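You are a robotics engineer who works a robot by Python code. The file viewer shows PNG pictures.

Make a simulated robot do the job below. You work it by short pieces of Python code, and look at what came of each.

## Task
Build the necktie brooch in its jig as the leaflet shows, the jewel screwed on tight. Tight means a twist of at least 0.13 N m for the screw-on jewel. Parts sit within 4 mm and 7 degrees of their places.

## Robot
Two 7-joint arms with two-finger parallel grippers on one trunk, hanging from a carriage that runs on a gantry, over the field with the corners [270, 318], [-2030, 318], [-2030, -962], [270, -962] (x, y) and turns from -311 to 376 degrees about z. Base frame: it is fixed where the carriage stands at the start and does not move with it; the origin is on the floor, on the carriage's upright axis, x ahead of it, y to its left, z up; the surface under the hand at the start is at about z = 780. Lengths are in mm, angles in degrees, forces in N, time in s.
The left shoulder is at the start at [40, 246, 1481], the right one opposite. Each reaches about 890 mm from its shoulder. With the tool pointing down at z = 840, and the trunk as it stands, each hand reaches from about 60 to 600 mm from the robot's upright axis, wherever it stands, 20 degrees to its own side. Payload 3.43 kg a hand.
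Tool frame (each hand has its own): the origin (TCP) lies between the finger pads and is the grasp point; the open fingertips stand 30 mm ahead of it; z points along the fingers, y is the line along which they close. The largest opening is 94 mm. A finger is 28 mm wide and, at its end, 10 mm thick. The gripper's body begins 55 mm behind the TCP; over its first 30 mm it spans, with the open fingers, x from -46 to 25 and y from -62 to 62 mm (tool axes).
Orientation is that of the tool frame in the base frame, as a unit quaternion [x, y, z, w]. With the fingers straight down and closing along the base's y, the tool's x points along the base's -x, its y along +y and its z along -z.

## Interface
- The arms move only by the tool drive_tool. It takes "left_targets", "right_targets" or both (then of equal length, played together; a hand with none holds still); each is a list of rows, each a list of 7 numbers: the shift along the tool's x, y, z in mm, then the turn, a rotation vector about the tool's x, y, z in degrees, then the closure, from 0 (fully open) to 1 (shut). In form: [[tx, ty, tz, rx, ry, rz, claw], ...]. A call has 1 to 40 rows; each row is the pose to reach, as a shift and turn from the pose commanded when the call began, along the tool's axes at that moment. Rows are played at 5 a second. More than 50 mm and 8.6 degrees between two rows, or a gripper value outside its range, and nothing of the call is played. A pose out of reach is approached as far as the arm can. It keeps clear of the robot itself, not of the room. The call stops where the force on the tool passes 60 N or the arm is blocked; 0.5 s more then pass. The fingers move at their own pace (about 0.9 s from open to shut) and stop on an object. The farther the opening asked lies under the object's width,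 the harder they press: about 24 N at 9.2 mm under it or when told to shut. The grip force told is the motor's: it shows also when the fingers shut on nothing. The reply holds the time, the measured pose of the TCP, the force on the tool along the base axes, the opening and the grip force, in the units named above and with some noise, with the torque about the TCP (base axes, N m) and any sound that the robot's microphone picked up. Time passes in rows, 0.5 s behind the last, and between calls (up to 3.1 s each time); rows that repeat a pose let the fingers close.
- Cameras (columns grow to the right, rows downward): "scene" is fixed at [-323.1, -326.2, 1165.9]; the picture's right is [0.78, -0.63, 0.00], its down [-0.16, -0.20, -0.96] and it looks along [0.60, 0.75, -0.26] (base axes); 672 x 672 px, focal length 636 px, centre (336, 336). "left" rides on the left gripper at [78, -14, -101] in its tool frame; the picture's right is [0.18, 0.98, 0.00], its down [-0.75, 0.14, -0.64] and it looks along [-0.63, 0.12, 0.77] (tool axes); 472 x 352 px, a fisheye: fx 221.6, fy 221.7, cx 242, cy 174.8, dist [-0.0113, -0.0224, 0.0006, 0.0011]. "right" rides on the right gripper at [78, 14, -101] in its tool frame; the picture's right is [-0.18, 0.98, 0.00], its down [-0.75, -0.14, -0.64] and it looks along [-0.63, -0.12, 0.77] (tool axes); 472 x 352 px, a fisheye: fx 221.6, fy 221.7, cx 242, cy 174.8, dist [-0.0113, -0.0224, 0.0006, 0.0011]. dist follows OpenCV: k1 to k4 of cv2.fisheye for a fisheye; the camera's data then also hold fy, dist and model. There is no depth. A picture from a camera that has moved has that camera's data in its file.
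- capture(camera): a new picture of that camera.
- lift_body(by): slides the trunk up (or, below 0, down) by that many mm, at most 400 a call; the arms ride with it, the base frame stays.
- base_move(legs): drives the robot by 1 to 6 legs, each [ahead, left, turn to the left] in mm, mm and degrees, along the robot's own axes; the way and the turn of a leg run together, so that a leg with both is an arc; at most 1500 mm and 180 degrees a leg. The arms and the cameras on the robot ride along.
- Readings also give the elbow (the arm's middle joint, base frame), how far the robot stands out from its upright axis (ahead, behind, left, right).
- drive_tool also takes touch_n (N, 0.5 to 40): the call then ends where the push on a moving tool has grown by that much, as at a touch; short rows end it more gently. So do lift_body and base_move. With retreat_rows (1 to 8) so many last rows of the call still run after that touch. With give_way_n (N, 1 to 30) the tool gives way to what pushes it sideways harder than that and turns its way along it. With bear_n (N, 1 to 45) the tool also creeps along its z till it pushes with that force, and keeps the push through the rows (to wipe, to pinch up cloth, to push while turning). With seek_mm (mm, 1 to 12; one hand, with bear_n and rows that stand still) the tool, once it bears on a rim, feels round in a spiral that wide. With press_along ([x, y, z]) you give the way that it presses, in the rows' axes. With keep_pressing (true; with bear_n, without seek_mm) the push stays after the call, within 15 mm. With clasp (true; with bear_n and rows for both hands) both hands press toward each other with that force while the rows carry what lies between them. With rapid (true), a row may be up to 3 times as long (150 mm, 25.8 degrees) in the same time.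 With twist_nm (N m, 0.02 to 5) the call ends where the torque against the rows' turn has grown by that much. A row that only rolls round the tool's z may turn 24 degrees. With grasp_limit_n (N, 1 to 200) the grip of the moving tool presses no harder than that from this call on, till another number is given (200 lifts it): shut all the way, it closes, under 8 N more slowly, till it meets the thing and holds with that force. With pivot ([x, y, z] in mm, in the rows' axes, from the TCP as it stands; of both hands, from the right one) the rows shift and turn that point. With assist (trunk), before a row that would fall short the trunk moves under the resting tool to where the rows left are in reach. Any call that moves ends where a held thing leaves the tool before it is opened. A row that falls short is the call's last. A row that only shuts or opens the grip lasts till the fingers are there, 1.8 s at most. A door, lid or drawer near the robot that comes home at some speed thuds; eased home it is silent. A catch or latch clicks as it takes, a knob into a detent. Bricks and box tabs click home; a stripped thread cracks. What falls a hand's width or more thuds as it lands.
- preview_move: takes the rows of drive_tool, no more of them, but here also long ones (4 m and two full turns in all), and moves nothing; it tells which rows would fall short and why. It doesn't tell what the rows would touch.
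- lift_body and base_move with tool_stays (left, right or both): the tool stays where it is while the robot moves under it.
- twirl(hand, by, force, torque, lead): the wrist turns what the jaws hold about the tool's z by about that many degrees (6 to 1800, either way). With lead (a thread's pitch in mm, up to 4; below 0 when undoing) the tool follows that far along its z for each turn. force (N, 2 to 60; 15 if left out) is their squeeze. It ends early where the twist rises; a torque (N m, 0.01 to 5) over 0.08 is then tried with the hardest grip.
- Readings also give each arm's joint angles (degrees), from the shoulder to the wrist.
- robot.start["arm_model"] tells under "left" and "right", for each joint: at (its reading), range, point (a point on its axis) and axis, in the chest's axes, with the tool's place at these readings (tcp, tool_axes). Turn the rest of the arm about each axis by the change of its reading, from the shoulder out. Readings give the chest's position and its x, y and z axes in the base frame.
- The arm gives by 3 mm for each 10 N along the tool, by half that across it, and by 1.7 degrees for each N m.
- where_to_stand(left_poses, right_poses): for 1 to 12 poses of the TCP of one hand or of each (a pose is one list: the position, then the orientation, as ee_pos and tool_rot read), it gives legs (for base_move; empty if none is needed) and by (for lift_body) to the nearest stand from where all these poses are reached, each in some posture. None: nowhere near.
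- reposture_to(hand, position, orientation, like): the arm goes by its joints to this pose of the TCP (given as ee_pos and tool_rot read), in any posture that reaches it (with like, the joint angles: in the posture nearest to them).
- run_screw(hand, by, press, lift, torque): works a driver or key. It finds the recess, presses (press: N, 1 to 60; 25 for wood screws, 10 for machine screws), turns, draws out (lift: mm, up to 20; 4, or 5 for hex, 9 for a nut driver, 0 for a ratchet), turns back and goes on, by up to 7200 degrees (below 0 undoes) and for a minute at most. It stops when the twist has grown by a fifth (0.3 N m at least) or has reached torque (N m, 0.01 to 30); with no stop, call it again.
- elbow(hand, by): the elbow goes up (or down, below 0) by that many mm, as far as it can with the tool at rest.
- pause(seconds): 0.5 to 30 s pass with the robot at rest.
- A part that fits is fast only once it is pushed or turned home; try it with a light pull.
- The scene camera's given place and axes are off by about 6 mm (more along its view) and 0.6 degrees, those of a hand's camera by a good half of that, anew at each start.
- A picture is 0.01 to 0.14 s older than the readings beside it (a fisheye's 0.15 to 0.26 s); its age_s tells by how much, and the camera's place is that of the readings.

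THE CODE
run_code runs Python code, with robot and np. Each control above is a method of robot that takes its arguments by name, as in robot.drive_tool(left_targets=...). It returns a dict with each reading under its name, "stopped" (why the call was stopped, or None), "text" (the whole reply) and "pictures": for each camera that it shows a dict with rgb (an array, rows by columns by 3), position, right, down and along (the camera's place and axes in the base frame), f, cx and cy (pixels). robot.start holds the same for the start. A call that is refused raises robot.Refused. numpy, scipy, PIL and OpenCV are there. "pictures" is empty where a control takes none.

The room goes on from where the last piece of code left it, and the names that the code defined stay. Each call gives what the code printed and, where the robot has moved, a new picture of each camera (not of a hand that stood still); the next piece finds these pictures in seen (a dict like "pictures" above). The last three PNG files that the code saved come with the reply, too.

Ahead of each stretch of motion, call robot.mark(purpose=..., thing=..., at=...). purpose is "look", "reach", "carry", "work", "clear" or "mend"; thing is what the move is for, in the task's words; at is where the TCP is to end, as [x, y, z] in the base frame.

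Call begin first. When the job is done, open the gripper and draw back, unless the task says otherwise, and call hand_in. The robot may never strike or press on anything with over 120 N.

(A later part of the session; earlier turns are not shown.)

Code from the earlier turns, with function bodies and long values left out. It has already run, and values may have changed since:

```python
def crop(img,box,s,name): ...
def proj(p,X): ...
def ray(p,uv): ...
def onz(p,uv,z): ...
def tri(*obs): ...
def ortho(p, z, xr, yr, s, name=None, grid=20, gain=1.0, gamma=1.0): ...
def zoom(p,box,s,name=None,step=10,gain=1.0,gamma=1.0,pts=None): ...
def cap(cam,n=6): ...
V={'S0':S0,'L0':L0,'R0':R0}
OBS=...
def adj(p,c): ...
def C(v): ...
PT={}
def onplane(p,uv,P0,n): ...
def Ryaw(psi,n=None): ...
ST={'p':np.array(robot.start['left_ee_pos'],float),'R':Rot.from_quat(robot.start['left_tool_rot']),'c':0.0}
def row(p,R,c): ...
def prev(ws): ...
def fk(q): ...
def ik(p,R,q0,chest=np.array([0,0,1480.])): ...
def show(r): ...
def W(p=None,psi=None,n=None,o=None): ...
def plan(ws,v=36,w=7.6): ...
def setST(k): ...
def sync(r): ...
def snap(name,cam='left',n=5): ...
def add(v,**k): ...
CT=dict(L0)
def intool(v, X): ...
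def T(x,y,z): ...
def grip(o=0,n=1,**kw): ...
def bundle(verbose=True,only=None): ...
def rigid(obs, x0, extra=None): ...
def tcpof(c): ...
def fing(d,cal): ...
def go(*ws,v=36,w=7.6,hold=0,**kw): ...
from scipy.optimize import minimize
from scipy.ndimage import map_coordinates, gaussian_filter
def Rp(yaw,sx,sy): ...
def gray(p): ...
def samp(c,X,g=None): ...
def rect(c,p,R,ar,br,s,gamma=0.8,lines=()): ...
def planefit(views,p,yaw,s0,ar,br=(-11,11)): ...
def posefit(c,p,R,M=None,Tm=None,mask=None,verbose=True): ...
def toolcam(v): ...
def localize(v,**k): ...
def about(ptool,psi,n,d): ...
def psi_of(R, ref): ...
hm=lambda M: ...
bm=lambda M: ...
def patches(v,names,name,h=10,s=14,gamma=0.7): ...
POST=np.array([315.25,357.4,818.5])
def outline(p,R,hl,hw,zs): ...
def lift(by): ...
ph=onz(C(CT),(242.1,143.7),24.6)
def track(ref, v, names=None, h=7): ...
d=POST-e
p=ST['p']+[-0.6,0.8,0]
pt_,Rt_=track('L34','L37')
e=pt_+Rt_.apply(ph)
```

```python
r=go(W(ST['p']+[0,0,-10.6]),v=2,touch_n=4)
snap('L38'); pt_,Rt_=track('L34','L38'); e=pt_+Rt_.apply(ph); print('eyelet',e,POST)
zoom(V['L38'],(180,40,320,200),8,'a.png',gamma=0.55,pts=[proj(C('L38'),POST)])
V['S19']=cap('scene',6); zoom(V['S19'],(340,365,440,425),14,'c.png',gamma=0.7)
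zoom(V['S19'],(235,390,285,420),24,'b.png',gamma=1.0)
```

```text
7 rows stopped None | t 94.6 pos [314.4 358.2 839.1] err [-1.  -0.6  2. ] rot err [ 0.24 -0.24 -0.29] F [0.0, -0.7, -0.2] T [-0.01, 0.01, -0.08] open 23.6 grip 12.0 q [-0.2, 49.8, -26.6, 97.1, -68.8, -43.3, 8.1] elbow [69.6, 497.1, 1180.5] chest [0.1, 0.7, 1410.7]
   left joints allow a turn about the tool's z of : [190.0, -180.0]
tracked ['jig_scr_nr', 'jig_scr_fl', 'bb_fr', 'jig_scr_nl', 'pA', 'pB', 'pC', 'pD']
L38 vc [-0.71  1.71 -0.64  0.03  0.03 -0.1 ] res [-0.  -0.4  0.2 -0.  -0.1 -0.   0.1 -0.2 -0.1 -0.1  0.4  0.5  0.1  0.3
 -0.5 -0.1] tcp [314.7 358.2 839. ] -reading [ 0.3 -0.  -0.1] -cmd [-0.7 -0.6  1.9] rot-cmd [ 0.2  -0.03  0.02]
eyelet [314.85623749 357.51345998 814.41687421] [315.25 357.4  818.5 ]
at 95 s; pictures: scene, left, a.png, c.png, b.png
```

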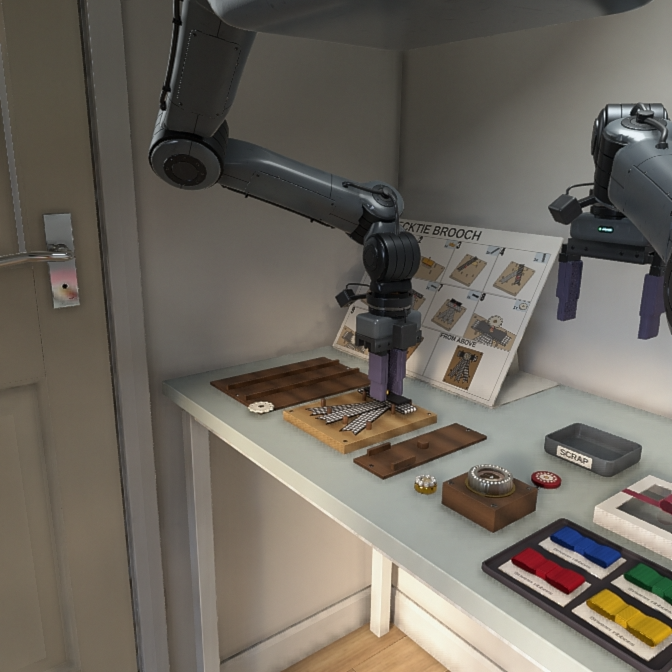

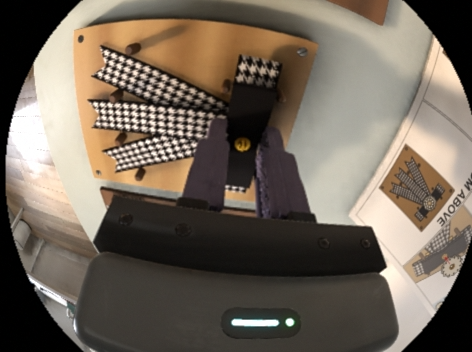

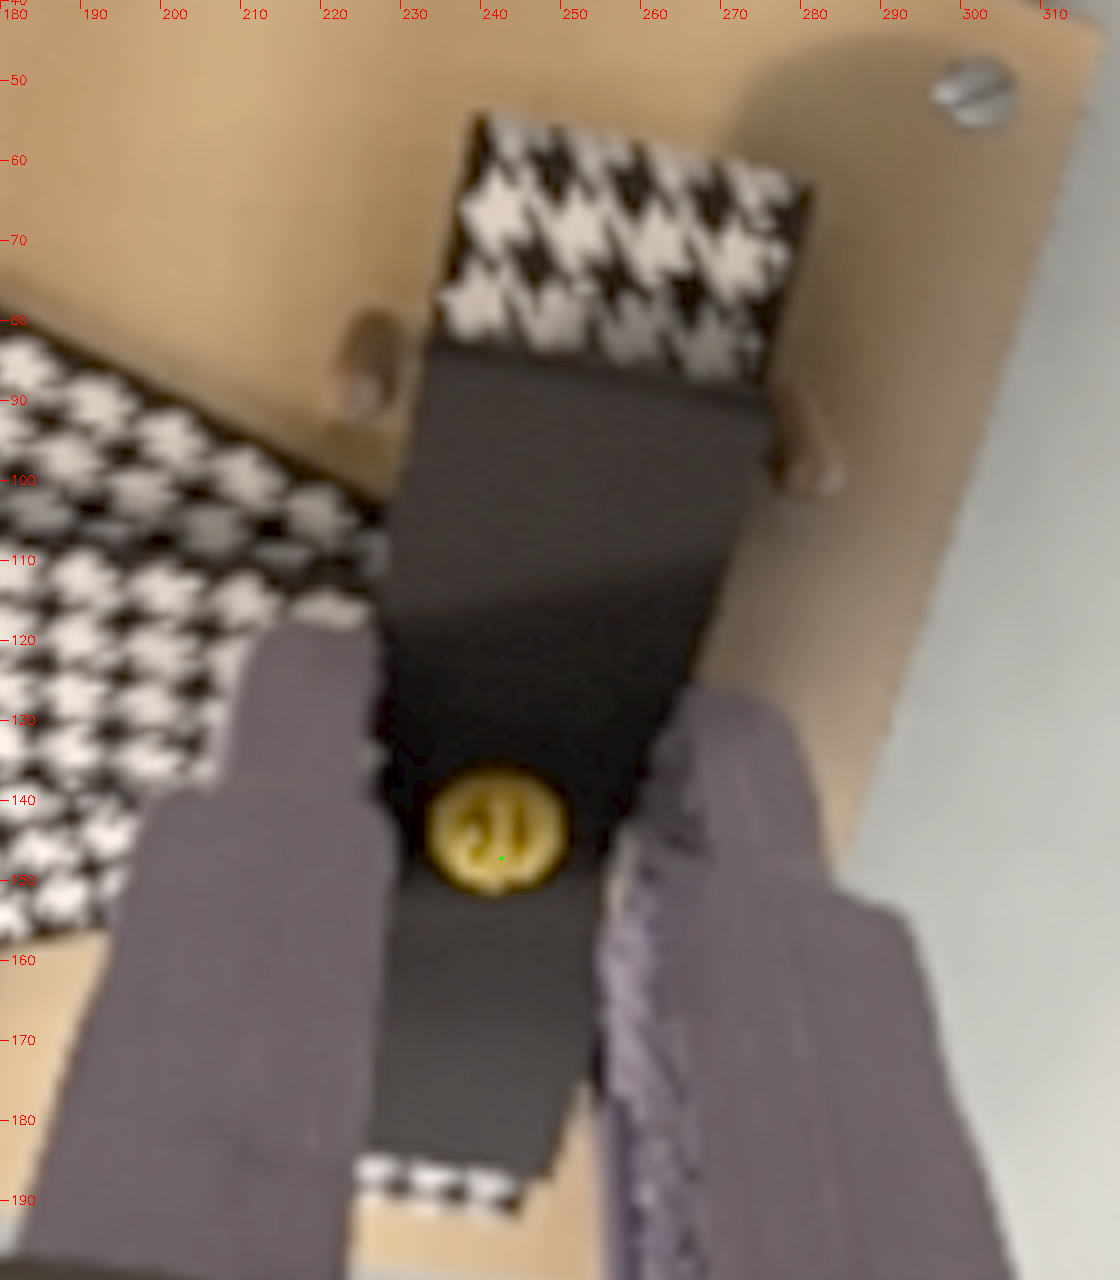

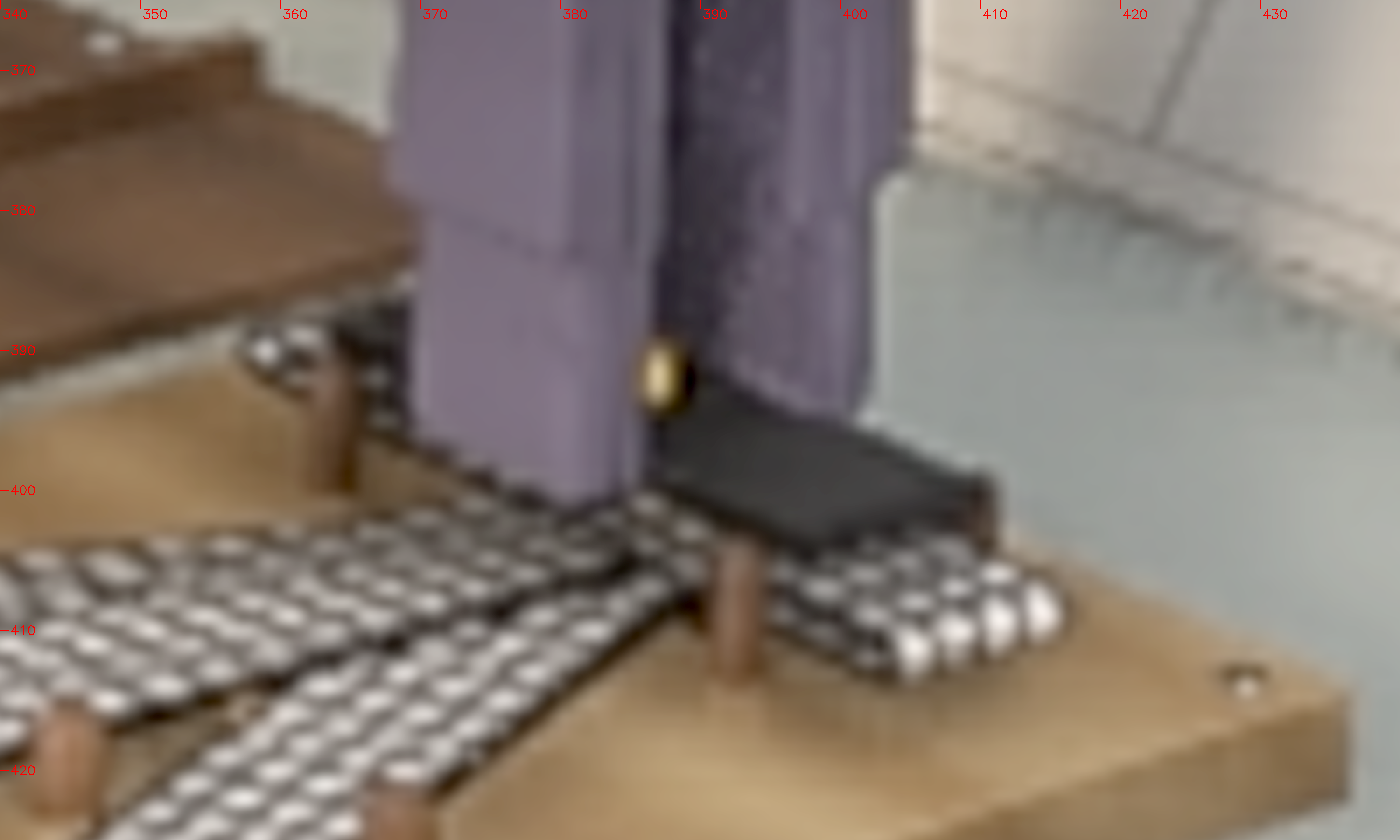

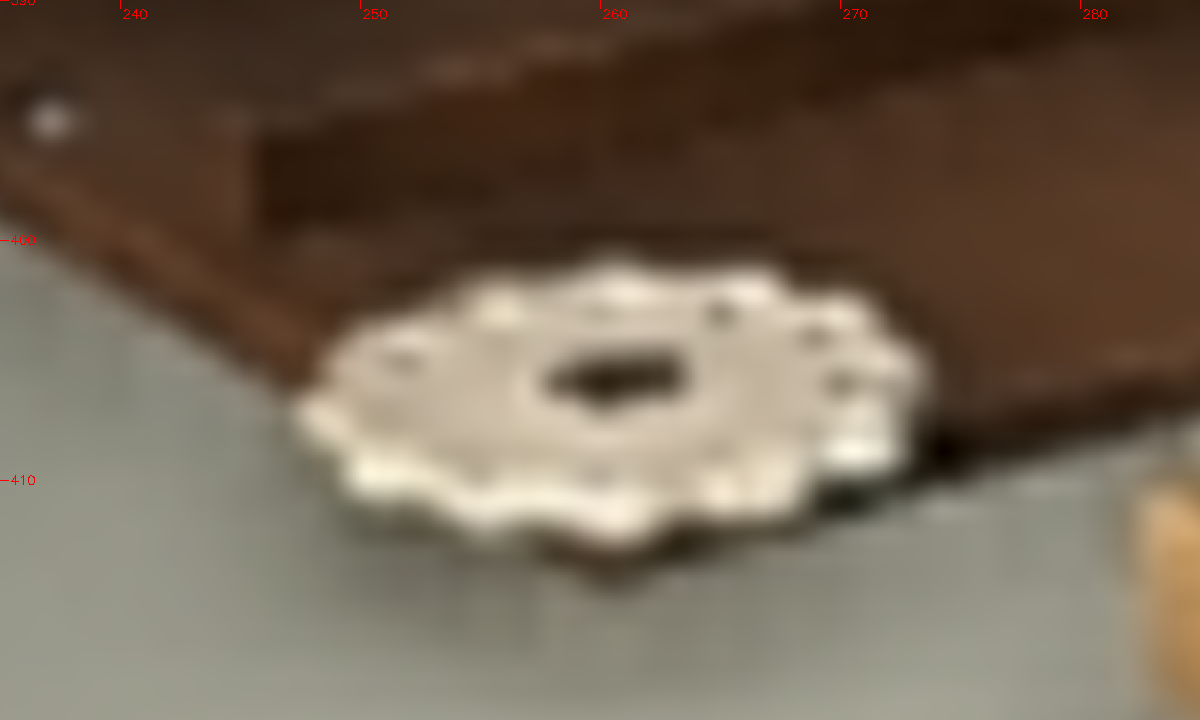

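```python
r=go(W(ST['p']+[0,0,-1.6]),v=2,touch_n=4)
robot.mark(purpose='clear',thing='black bow',at=[315,358,856])
r=grip(40)
r=go(W(ST['p']+[0,0,20],o=56),v=12)
snap('L39'); pt_,Rt_=track('L34','L39')
zoom(V['L39'],(180,40,320,200),8,'a.png',gamma=0.6,pts=[proj(C('L39'),POST)])
V['S20']=cap('scene',6); zoom(V['S20'],(340,365,440,425),14,'c.png',gamma=0.7)
ortho(C('L39'),812,(285,345),(295,420),12,'b.png',grid=5,gamma=0.6)
print('lace',onz(C('S19'),(260.7,405.6),788.4),tri((C('S19'),(260.7,405.6)),(C('L19'),(76.5,144.5))))
```

```text
2 rows stopped None | t 95.4 pos [312.9 358.8 837.5] err [-2.5 -0.   2. ] rot err [ 0.24 -0.24 -0.29] F [0.0, 0.2, -0.6] T [0.03, 0.05, -0.02] open 23.6 grip 11.4 q [-0.2, 49.7, -26.7, 96.8, -68.5, -43.3, 7.7] elbow [67.2, 492.5, 1179.9] chest [0.1, 0.7, 1410.7]
   left joints allow a turn about the tool's z of : [190.0, -360.0]
stopped None | t 96.6 pos [313.  358.7 837.5] err [-2.4 -0.1  2. ] rot err [ 0.24 -0.24 -0.29] F [-0.6, -0.4, 0.0] T [0.01, 0.04, -0.01] open 40.6 grip 0.2 q [-0.2, 49.7, -26.7, 96.8, -68.5, -43.3, 7.7] elbow [67.2, 492.5, 1179.9] chest [0.1, 0.7, 1410.7]
   left_mean force : [-0.03, -0.05, 0.02]
   right_mean force : [0.04, 0.18, -0.19]
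   left joints allow a turn about the tool's z of : [190.0, -360.0]
3 rows stopped None | t 97.6 pos [313.2 357.2 858.1] err [-2.2 -1.6  2.6] rot err [ 0.24 -0.24 -0.29] F [-0.9, 0.0, 0.5] T [0.01, -0.03, -0.01] open 56.8 grip 0.1 q [-0.1, 51.2, -25.5, 100.4, -72.6, -42.9, 12.2] elbow [69.7, 500.6, 1186.7] chest [0.1, 0.7, 1410.7]
   left joints allow a turn about the tool's z of : [190.0, -170.0]
tracked ['jig_scr_nr', 'bb_fr', 'jig_scr_nl', 'pA', 'pB', 'pC', 'pD']
L39 vc [ 0.26  0.43  0.72 -0.09 -0.03 -0.03] res [-0.2 -0.4 -0.1 -0.1 -0.2  0.1 -0.1  0.2  0.1  0.1  0.2  0.2  0.2 -0.1] tcp [313.8 357.9 856.5] -reading [ 0.6  0.7 -1.6] -cmd [-1.6 -1.   1. ] rot-cmd [ 0.09 -0.13 -0.07]
lace [161.4990114  481.56725447 788.4       ] (array([160.4, 478.7, 788.8]), [[0.4, 0.5], [-0.7, 0.4]])
at 98 s; pictures: scene, left, a.png, c.png, b.png
```

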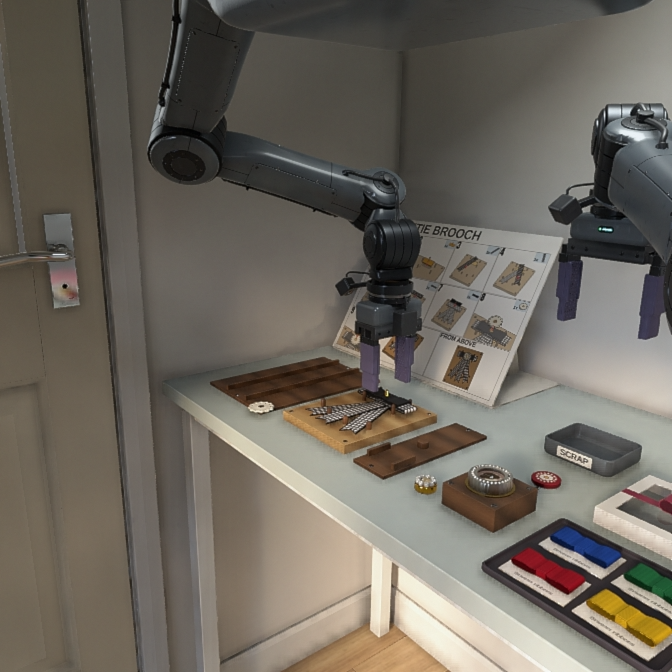

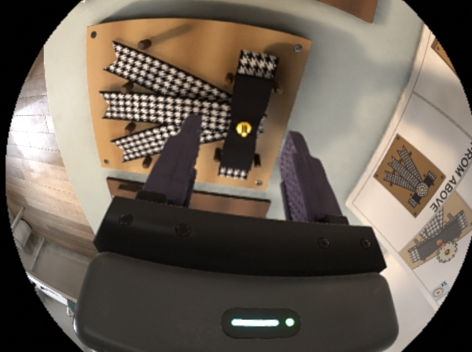

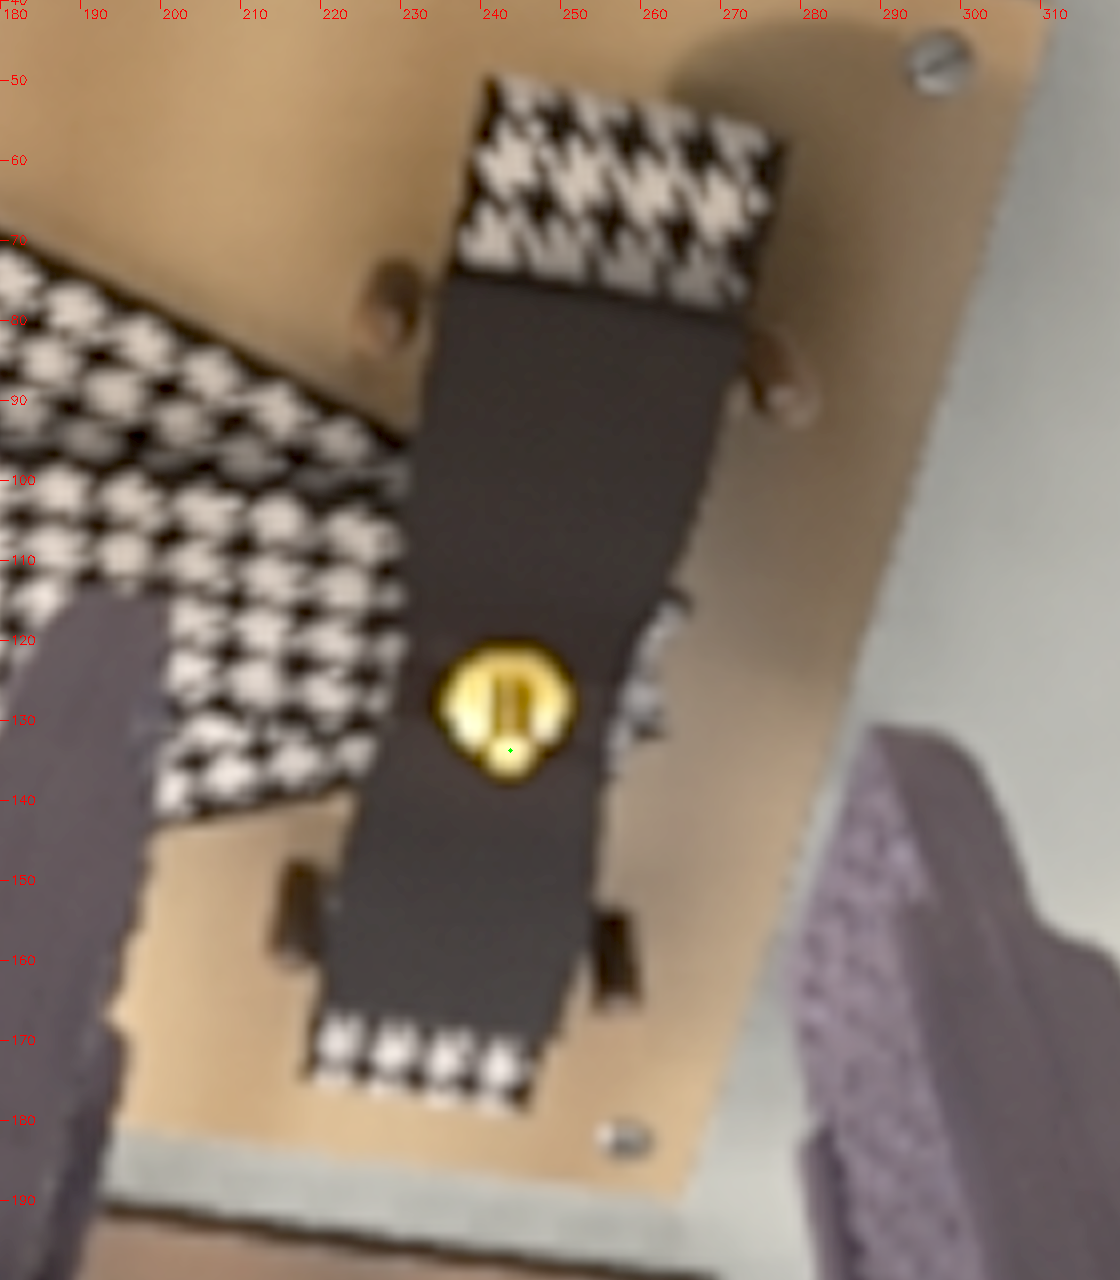

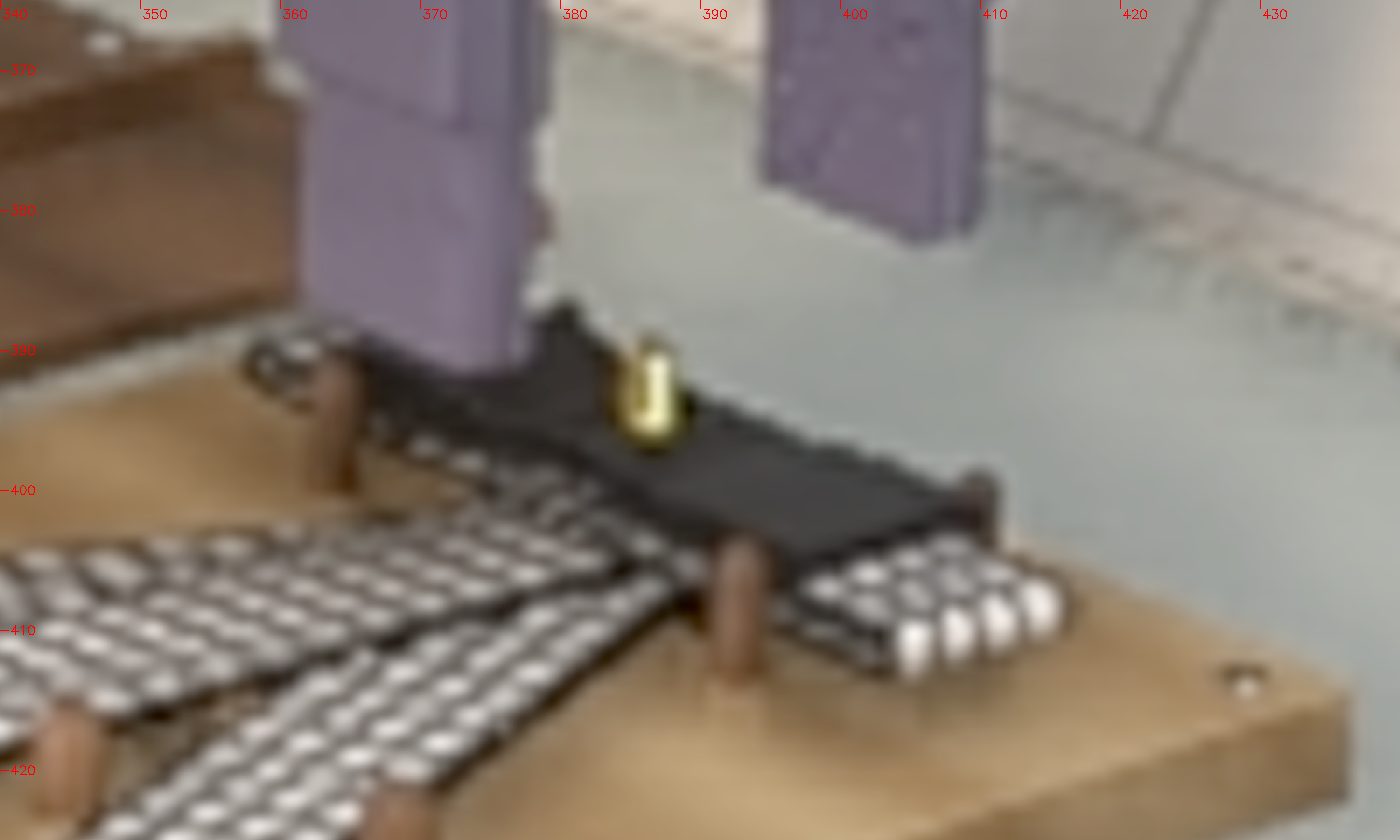

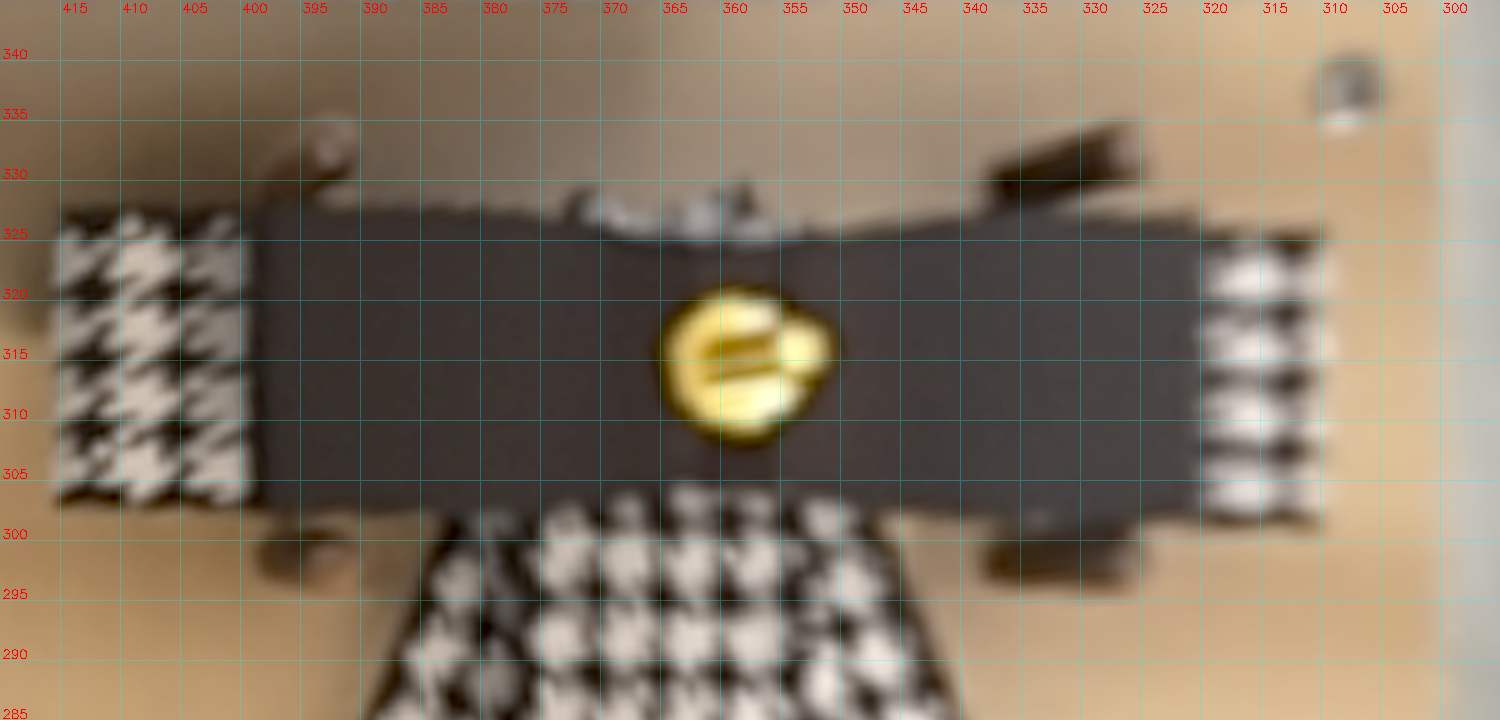

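```python
localize('L39',jig_scr_fl=(297.4,47.9),jig_scr_fr=(258.2,182.2),pegH_top=(279,90.2)); print('post',onz(C('L39'),(243.6,134),818.5))
ST['p']=ST['p']+[-1,-0.4,0.8]
robot.mark(purpose='reach',thing='lace disc',at=[160.5,479,816])
r=go(W([205,445,855]),W([160,479.5,840],o=58),W([160,479.5,835]),v=30,hold=2)
snap('L40'); zoom(V['L40'],(170,50,350,200),8,'a.png',gamma=0.9,pts=[proj(C('L40'),PT[n]) for n in ['jig_scr_nl','pD']])
ortho(C('L40'),788.3,(125,200),(440,520),14,'b.png',grid=5)
```

```text
L39 vc [-0.47 -0.1   0.55 -0.26  0.13  0.02] res [-0.2 -0.3  0.6  0.6  0.2  0.3  0.2  0.2 -1.3 -0.9 -0.3 -0.1 -0.   0.3
  0.2  0.2  0.3  0.2  0.3 -0.2] tcp [313.5 358.  856.6] -reading [ 0.3  0.8 -1.5] -cmd [-2.  -0.8  1.1] rot-cmd [-0.05 -0.31 -0.  ]
post [314.88985835 357.20148903 818.5       ]
11 rows stopped None | t 99.9 pos [158.5 477.6 835.5] err [-1.5 -1.9  0.5] rot err [ 0.24 -0.24 -0.29] F [0.3, 0.1, 0.7] T [-0.02, 0.0, 0.01] open 56.8 grip 0.1 q [-43.1, 76.2, -15.3, 106.1, -33.2, -23.9, -1.1] elbow [1.2, 572.0, 1326.8] chest [-0.6, -0.3, 1411.5]
   left_mean force : [-0.12, -0.17, 0.05]
   right_mean force : [-0.05, 0.15, 0.28]
   left joints allow a turn about the tool's z of : [170.0, -270.0]
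at 100 s; pictures: scene, left, a.png, b.png
```

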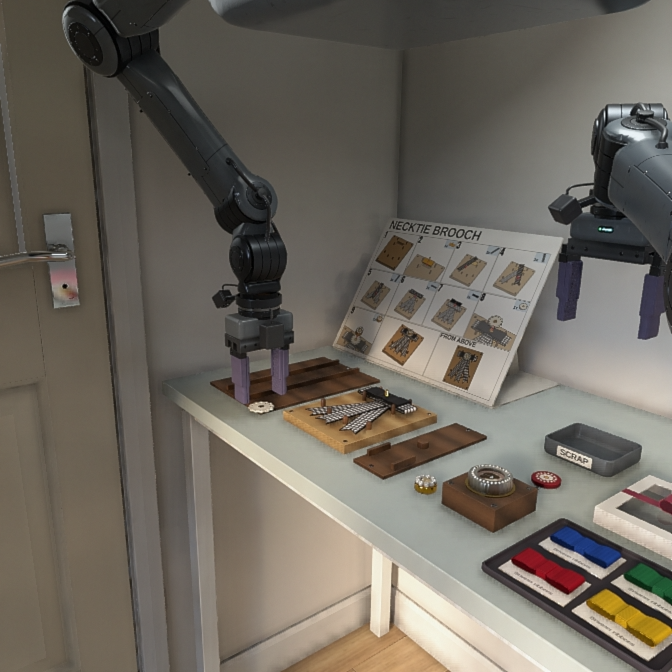

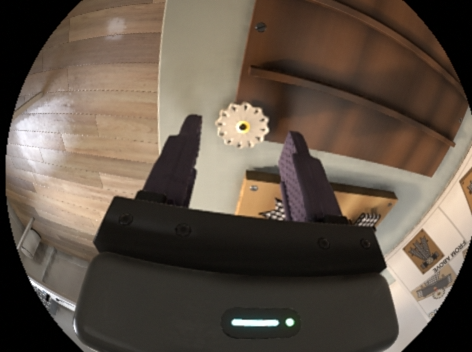

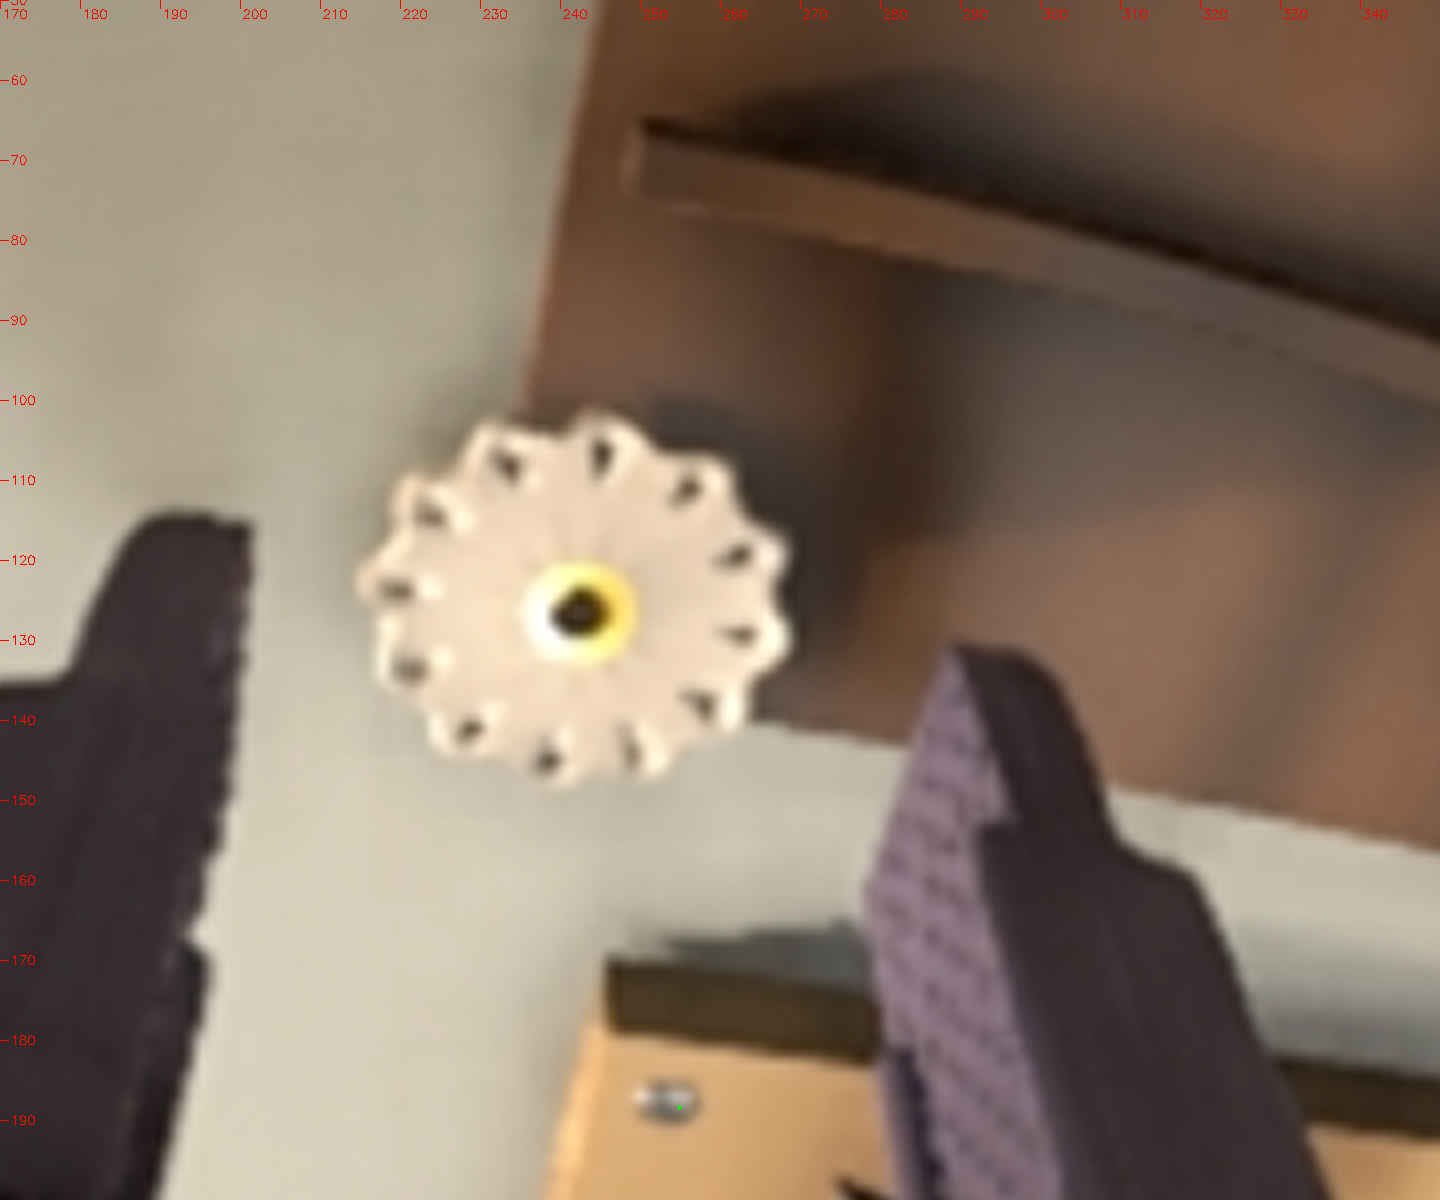

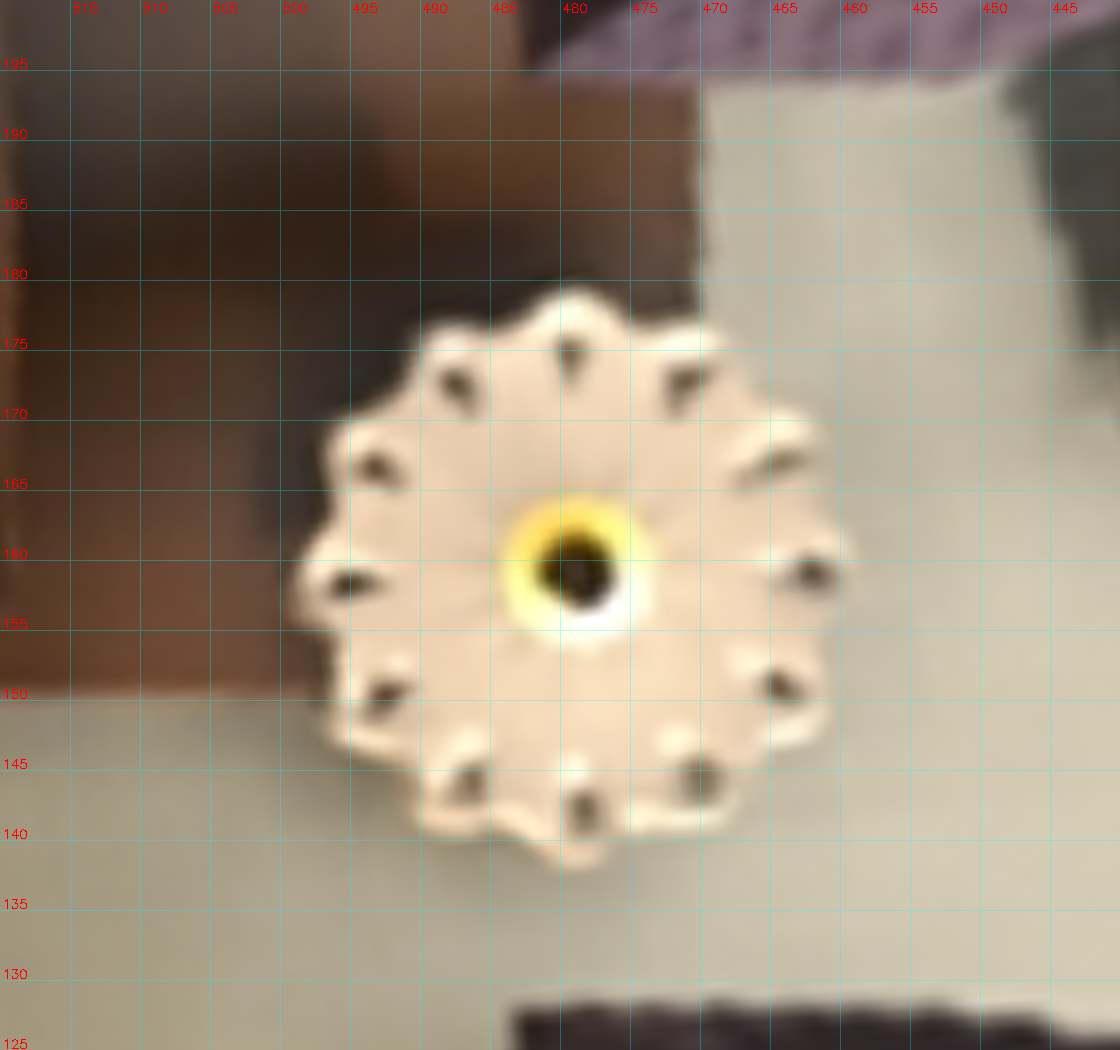

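```python
pt_,Rt_=localize('L40',jig_scr_nl=(253.5,187.5))
pL=onz(C('L40'),(242.4,126.7),788.3); print(pL,intool('L40',pL))
a_,b_=np.meshgrid(np.arange(-19,19,0.5),np.arange(-19,19,0.5)); LM=np.stack([a_,b_,0*a_],-1).reshape(-1,3); rr=np.hypot(LM[:,0],LM[:,1]); LM=LM[(rr<18.3)&(rr>11)]
LT,_=samp(C('L40'),pL+LM)
d=pL-pt_; g=ST['p']+[d[0],d[1],815.3-pt_[2]]
r=go(W(g+[0,0,6],-103.5,o=52),W(g+[0,0,3]),W(g+[0,0,1]),W(g+[0,0,-1]),v=6,touch_n=2.5)
snap('L41'); pl,Rl,_=posefit(toolcam('L41'),np.array([0,0,27.3]),ST['R'].inv(),LM,LT); print(pl,Rl.apply([0,0,1]))
zoom(V['L41'],(180,80,320,190),9,'a.png',gamma=0.9)
```

```text
L40 vc [ 0.8   0.51 -0.07 -0.07  0.11 -0.  ] res [0.1 0.1] tcp [159.9 478.1 836. ] -reading [1.4 0.5 0.5] -cmd [-0.1 -1.4  1. ] rot-cmd [ 0.1  -0.25  0.02]
[160.37497622 478.15493175 788.3       ] [-0.07198376  0.21916755 47.70628399]
5 rows stopped stopped in row 5 (left hand): the force on the tool changed by as much as was asked; the commanded pose now lies on the row's line, as far along as the tool got | t 101.9 pos [159.2 480.2 816.4] err [-1.2  0.7  0. ] rot err [ 0.16 -0.02  0.1 ] F [1.1, 0.1, 0.2] T [-0.03, 0.0, -0.01] open 53.6 grip 0.1 q [-37.4, 72.6, -19.8, 102.0, -33.6, -24.0, -17.4] elbow [-4.4, 566.2, 1305.9] chest [-0.6, -0.4, 1411.5]
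   left joints allow a turn about the tool's z of : [160.0, -300.0]
   stopped in row 5 (left hand) : the force on the tool changed by as much as was asked; the commanded pose now lies on the row's line, as far along as the tool got
posefit d [-1.17 -2.52 -1.45 -1.5   1.54 -0.65] ncc 0.551
[-2.72245963 -0.55314777 28.74566345] [ 0.03164074  0.02014336 -0.99929631]
at 102 s; pictures: scene, left, a.png
```

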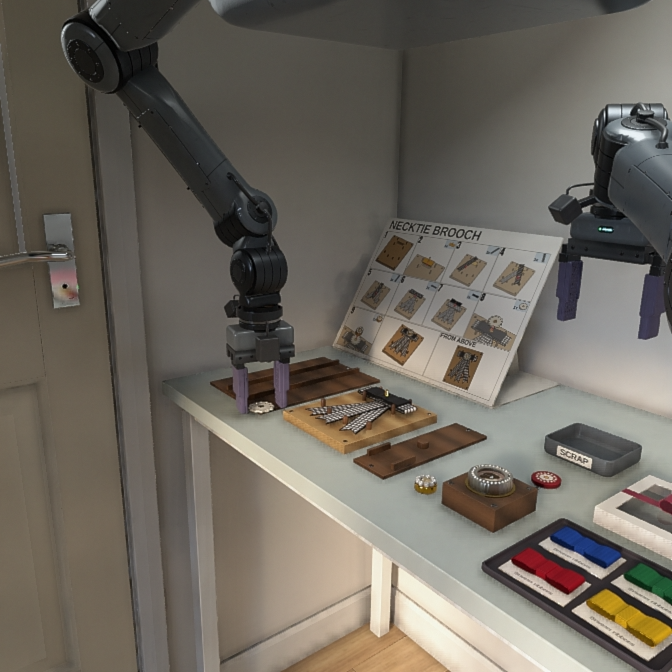

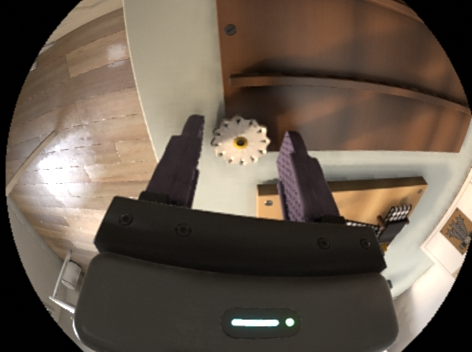

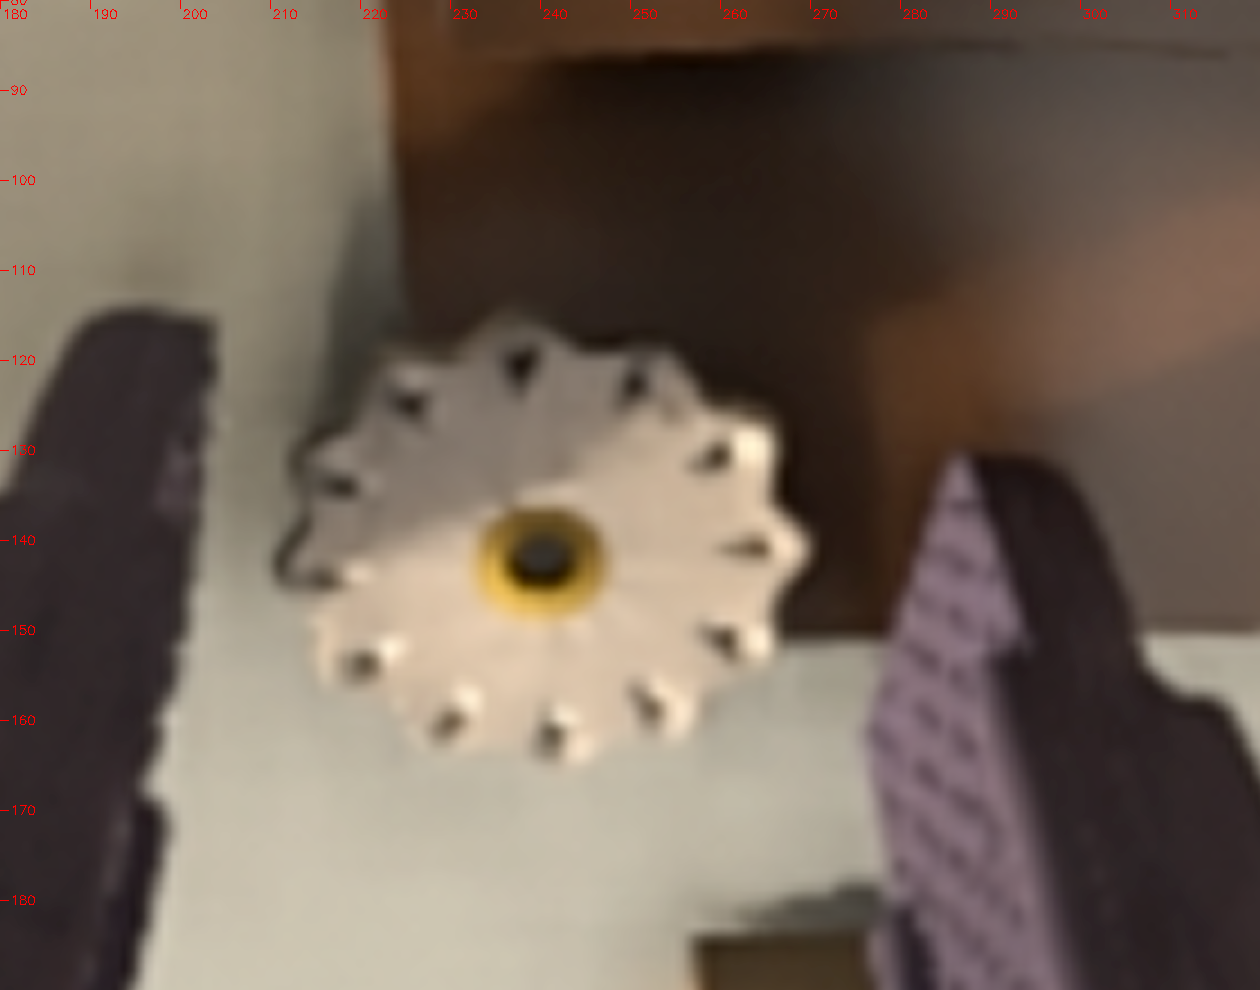

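```python
r=grip(0,grasp_limit_n=10)
snap('L42'); zoom(V['L42'],(190,100,300,180),12,'a.png',gamma=0.9)
```

```text
stopped None | t 103.4 pos [159.3 480.2 816.4] err [-1.1  0.7  0. ] rot err [ 0.16 -0.02  0.1 ] F [-0.7, 0.5, 0.0] T [0.04, 0.0, -0.02] open 38.7 grip 9.4 q [-37.3, 72.6, -19.8, 102.0, -33.6, -24.0, -17.4] elbow [-4.4, 566.2, 1305.9] chest [-0.6, -0.4, 1411.5]
   left_mean force : [-0.1, 0.13, 0.29]
   right_mean force : [-0.15, -0.3, -0.08]
   left joints allow a turn about the tool's z of : [160.0, -300.0]
at 103 s; pictures: scene, left, a.png
```

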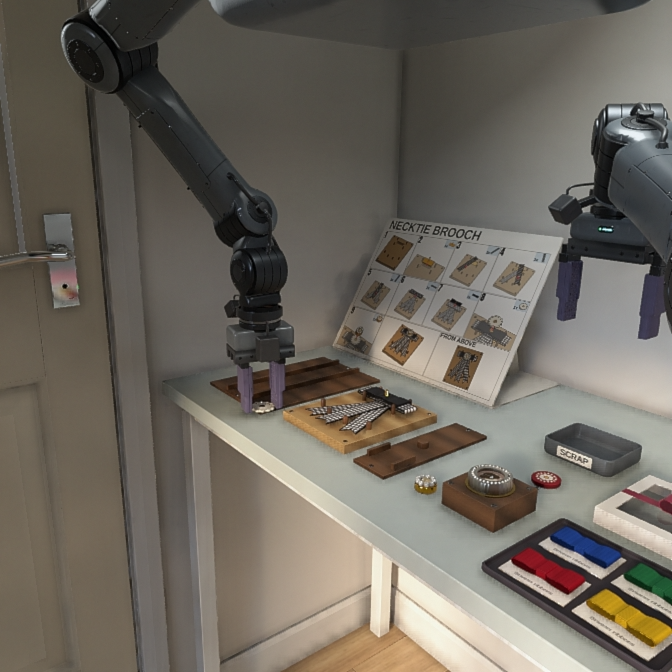

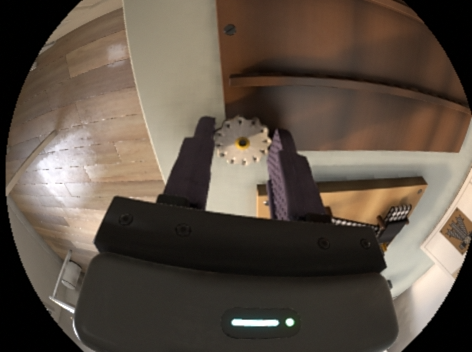

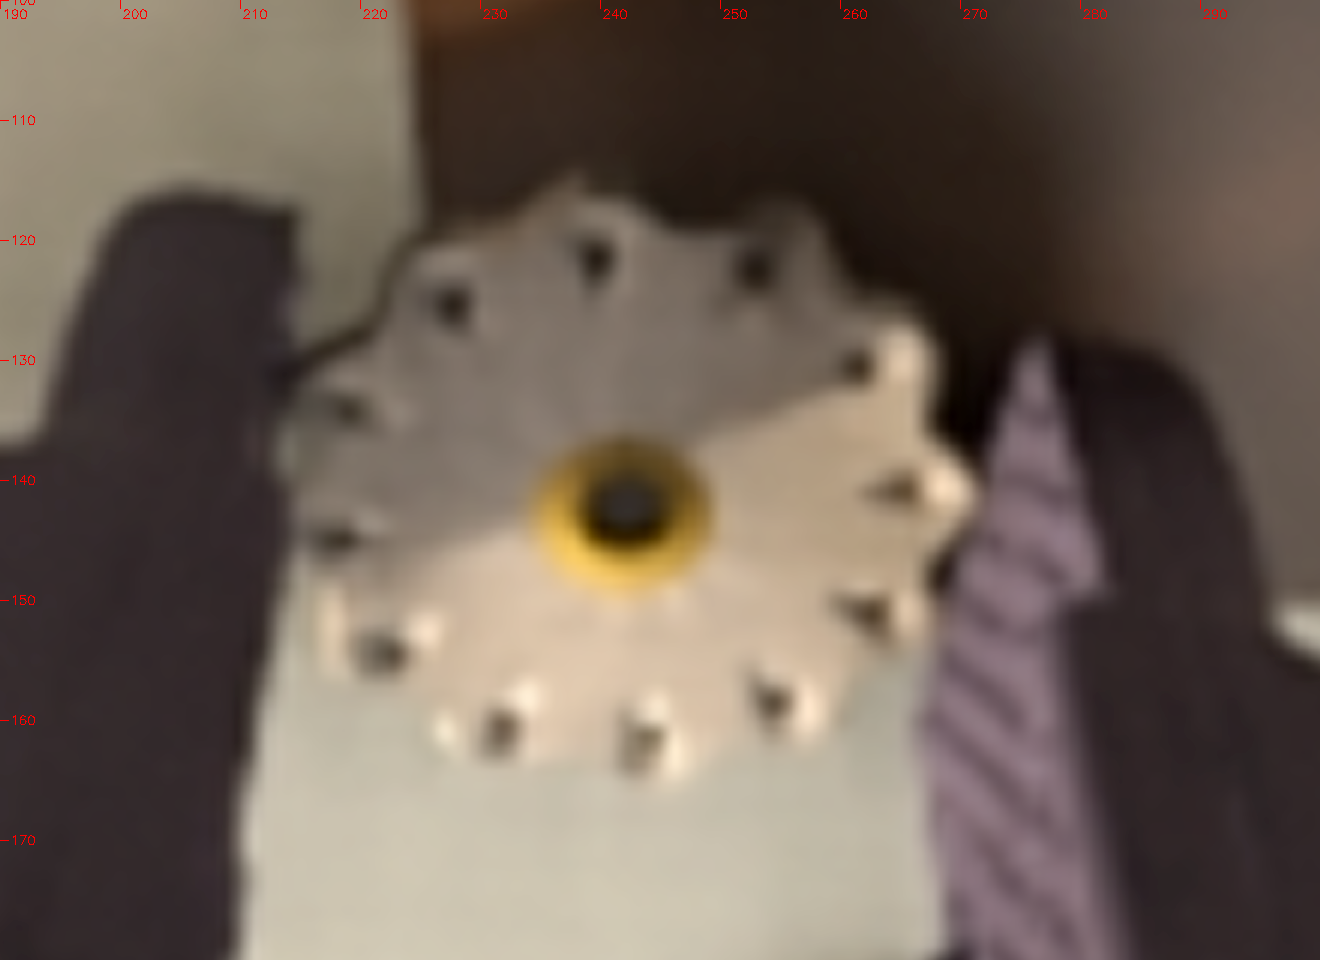

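```python
V['S21']=cap('scene',6)
zoom(V['L42'],(0,0,472,352),2.2,'a.png',step=20,gamma=0.8)
zoom(V['S21'],(180,330,500,560),3.2,'b.png',step=20,gamma=0.8)
ph=onz(C(CT),(241.9,142.8),27.5); print(ph)
print(V['L34']['cmd'],V['L34']['tcp'])
```

```text
[-1.86862037  0.23240369 27.5       ]
[314.57068452 358.62109501 853.        ] [310.7 358.1 851.5]
at 103 s; pictures: a.png, b.png
```

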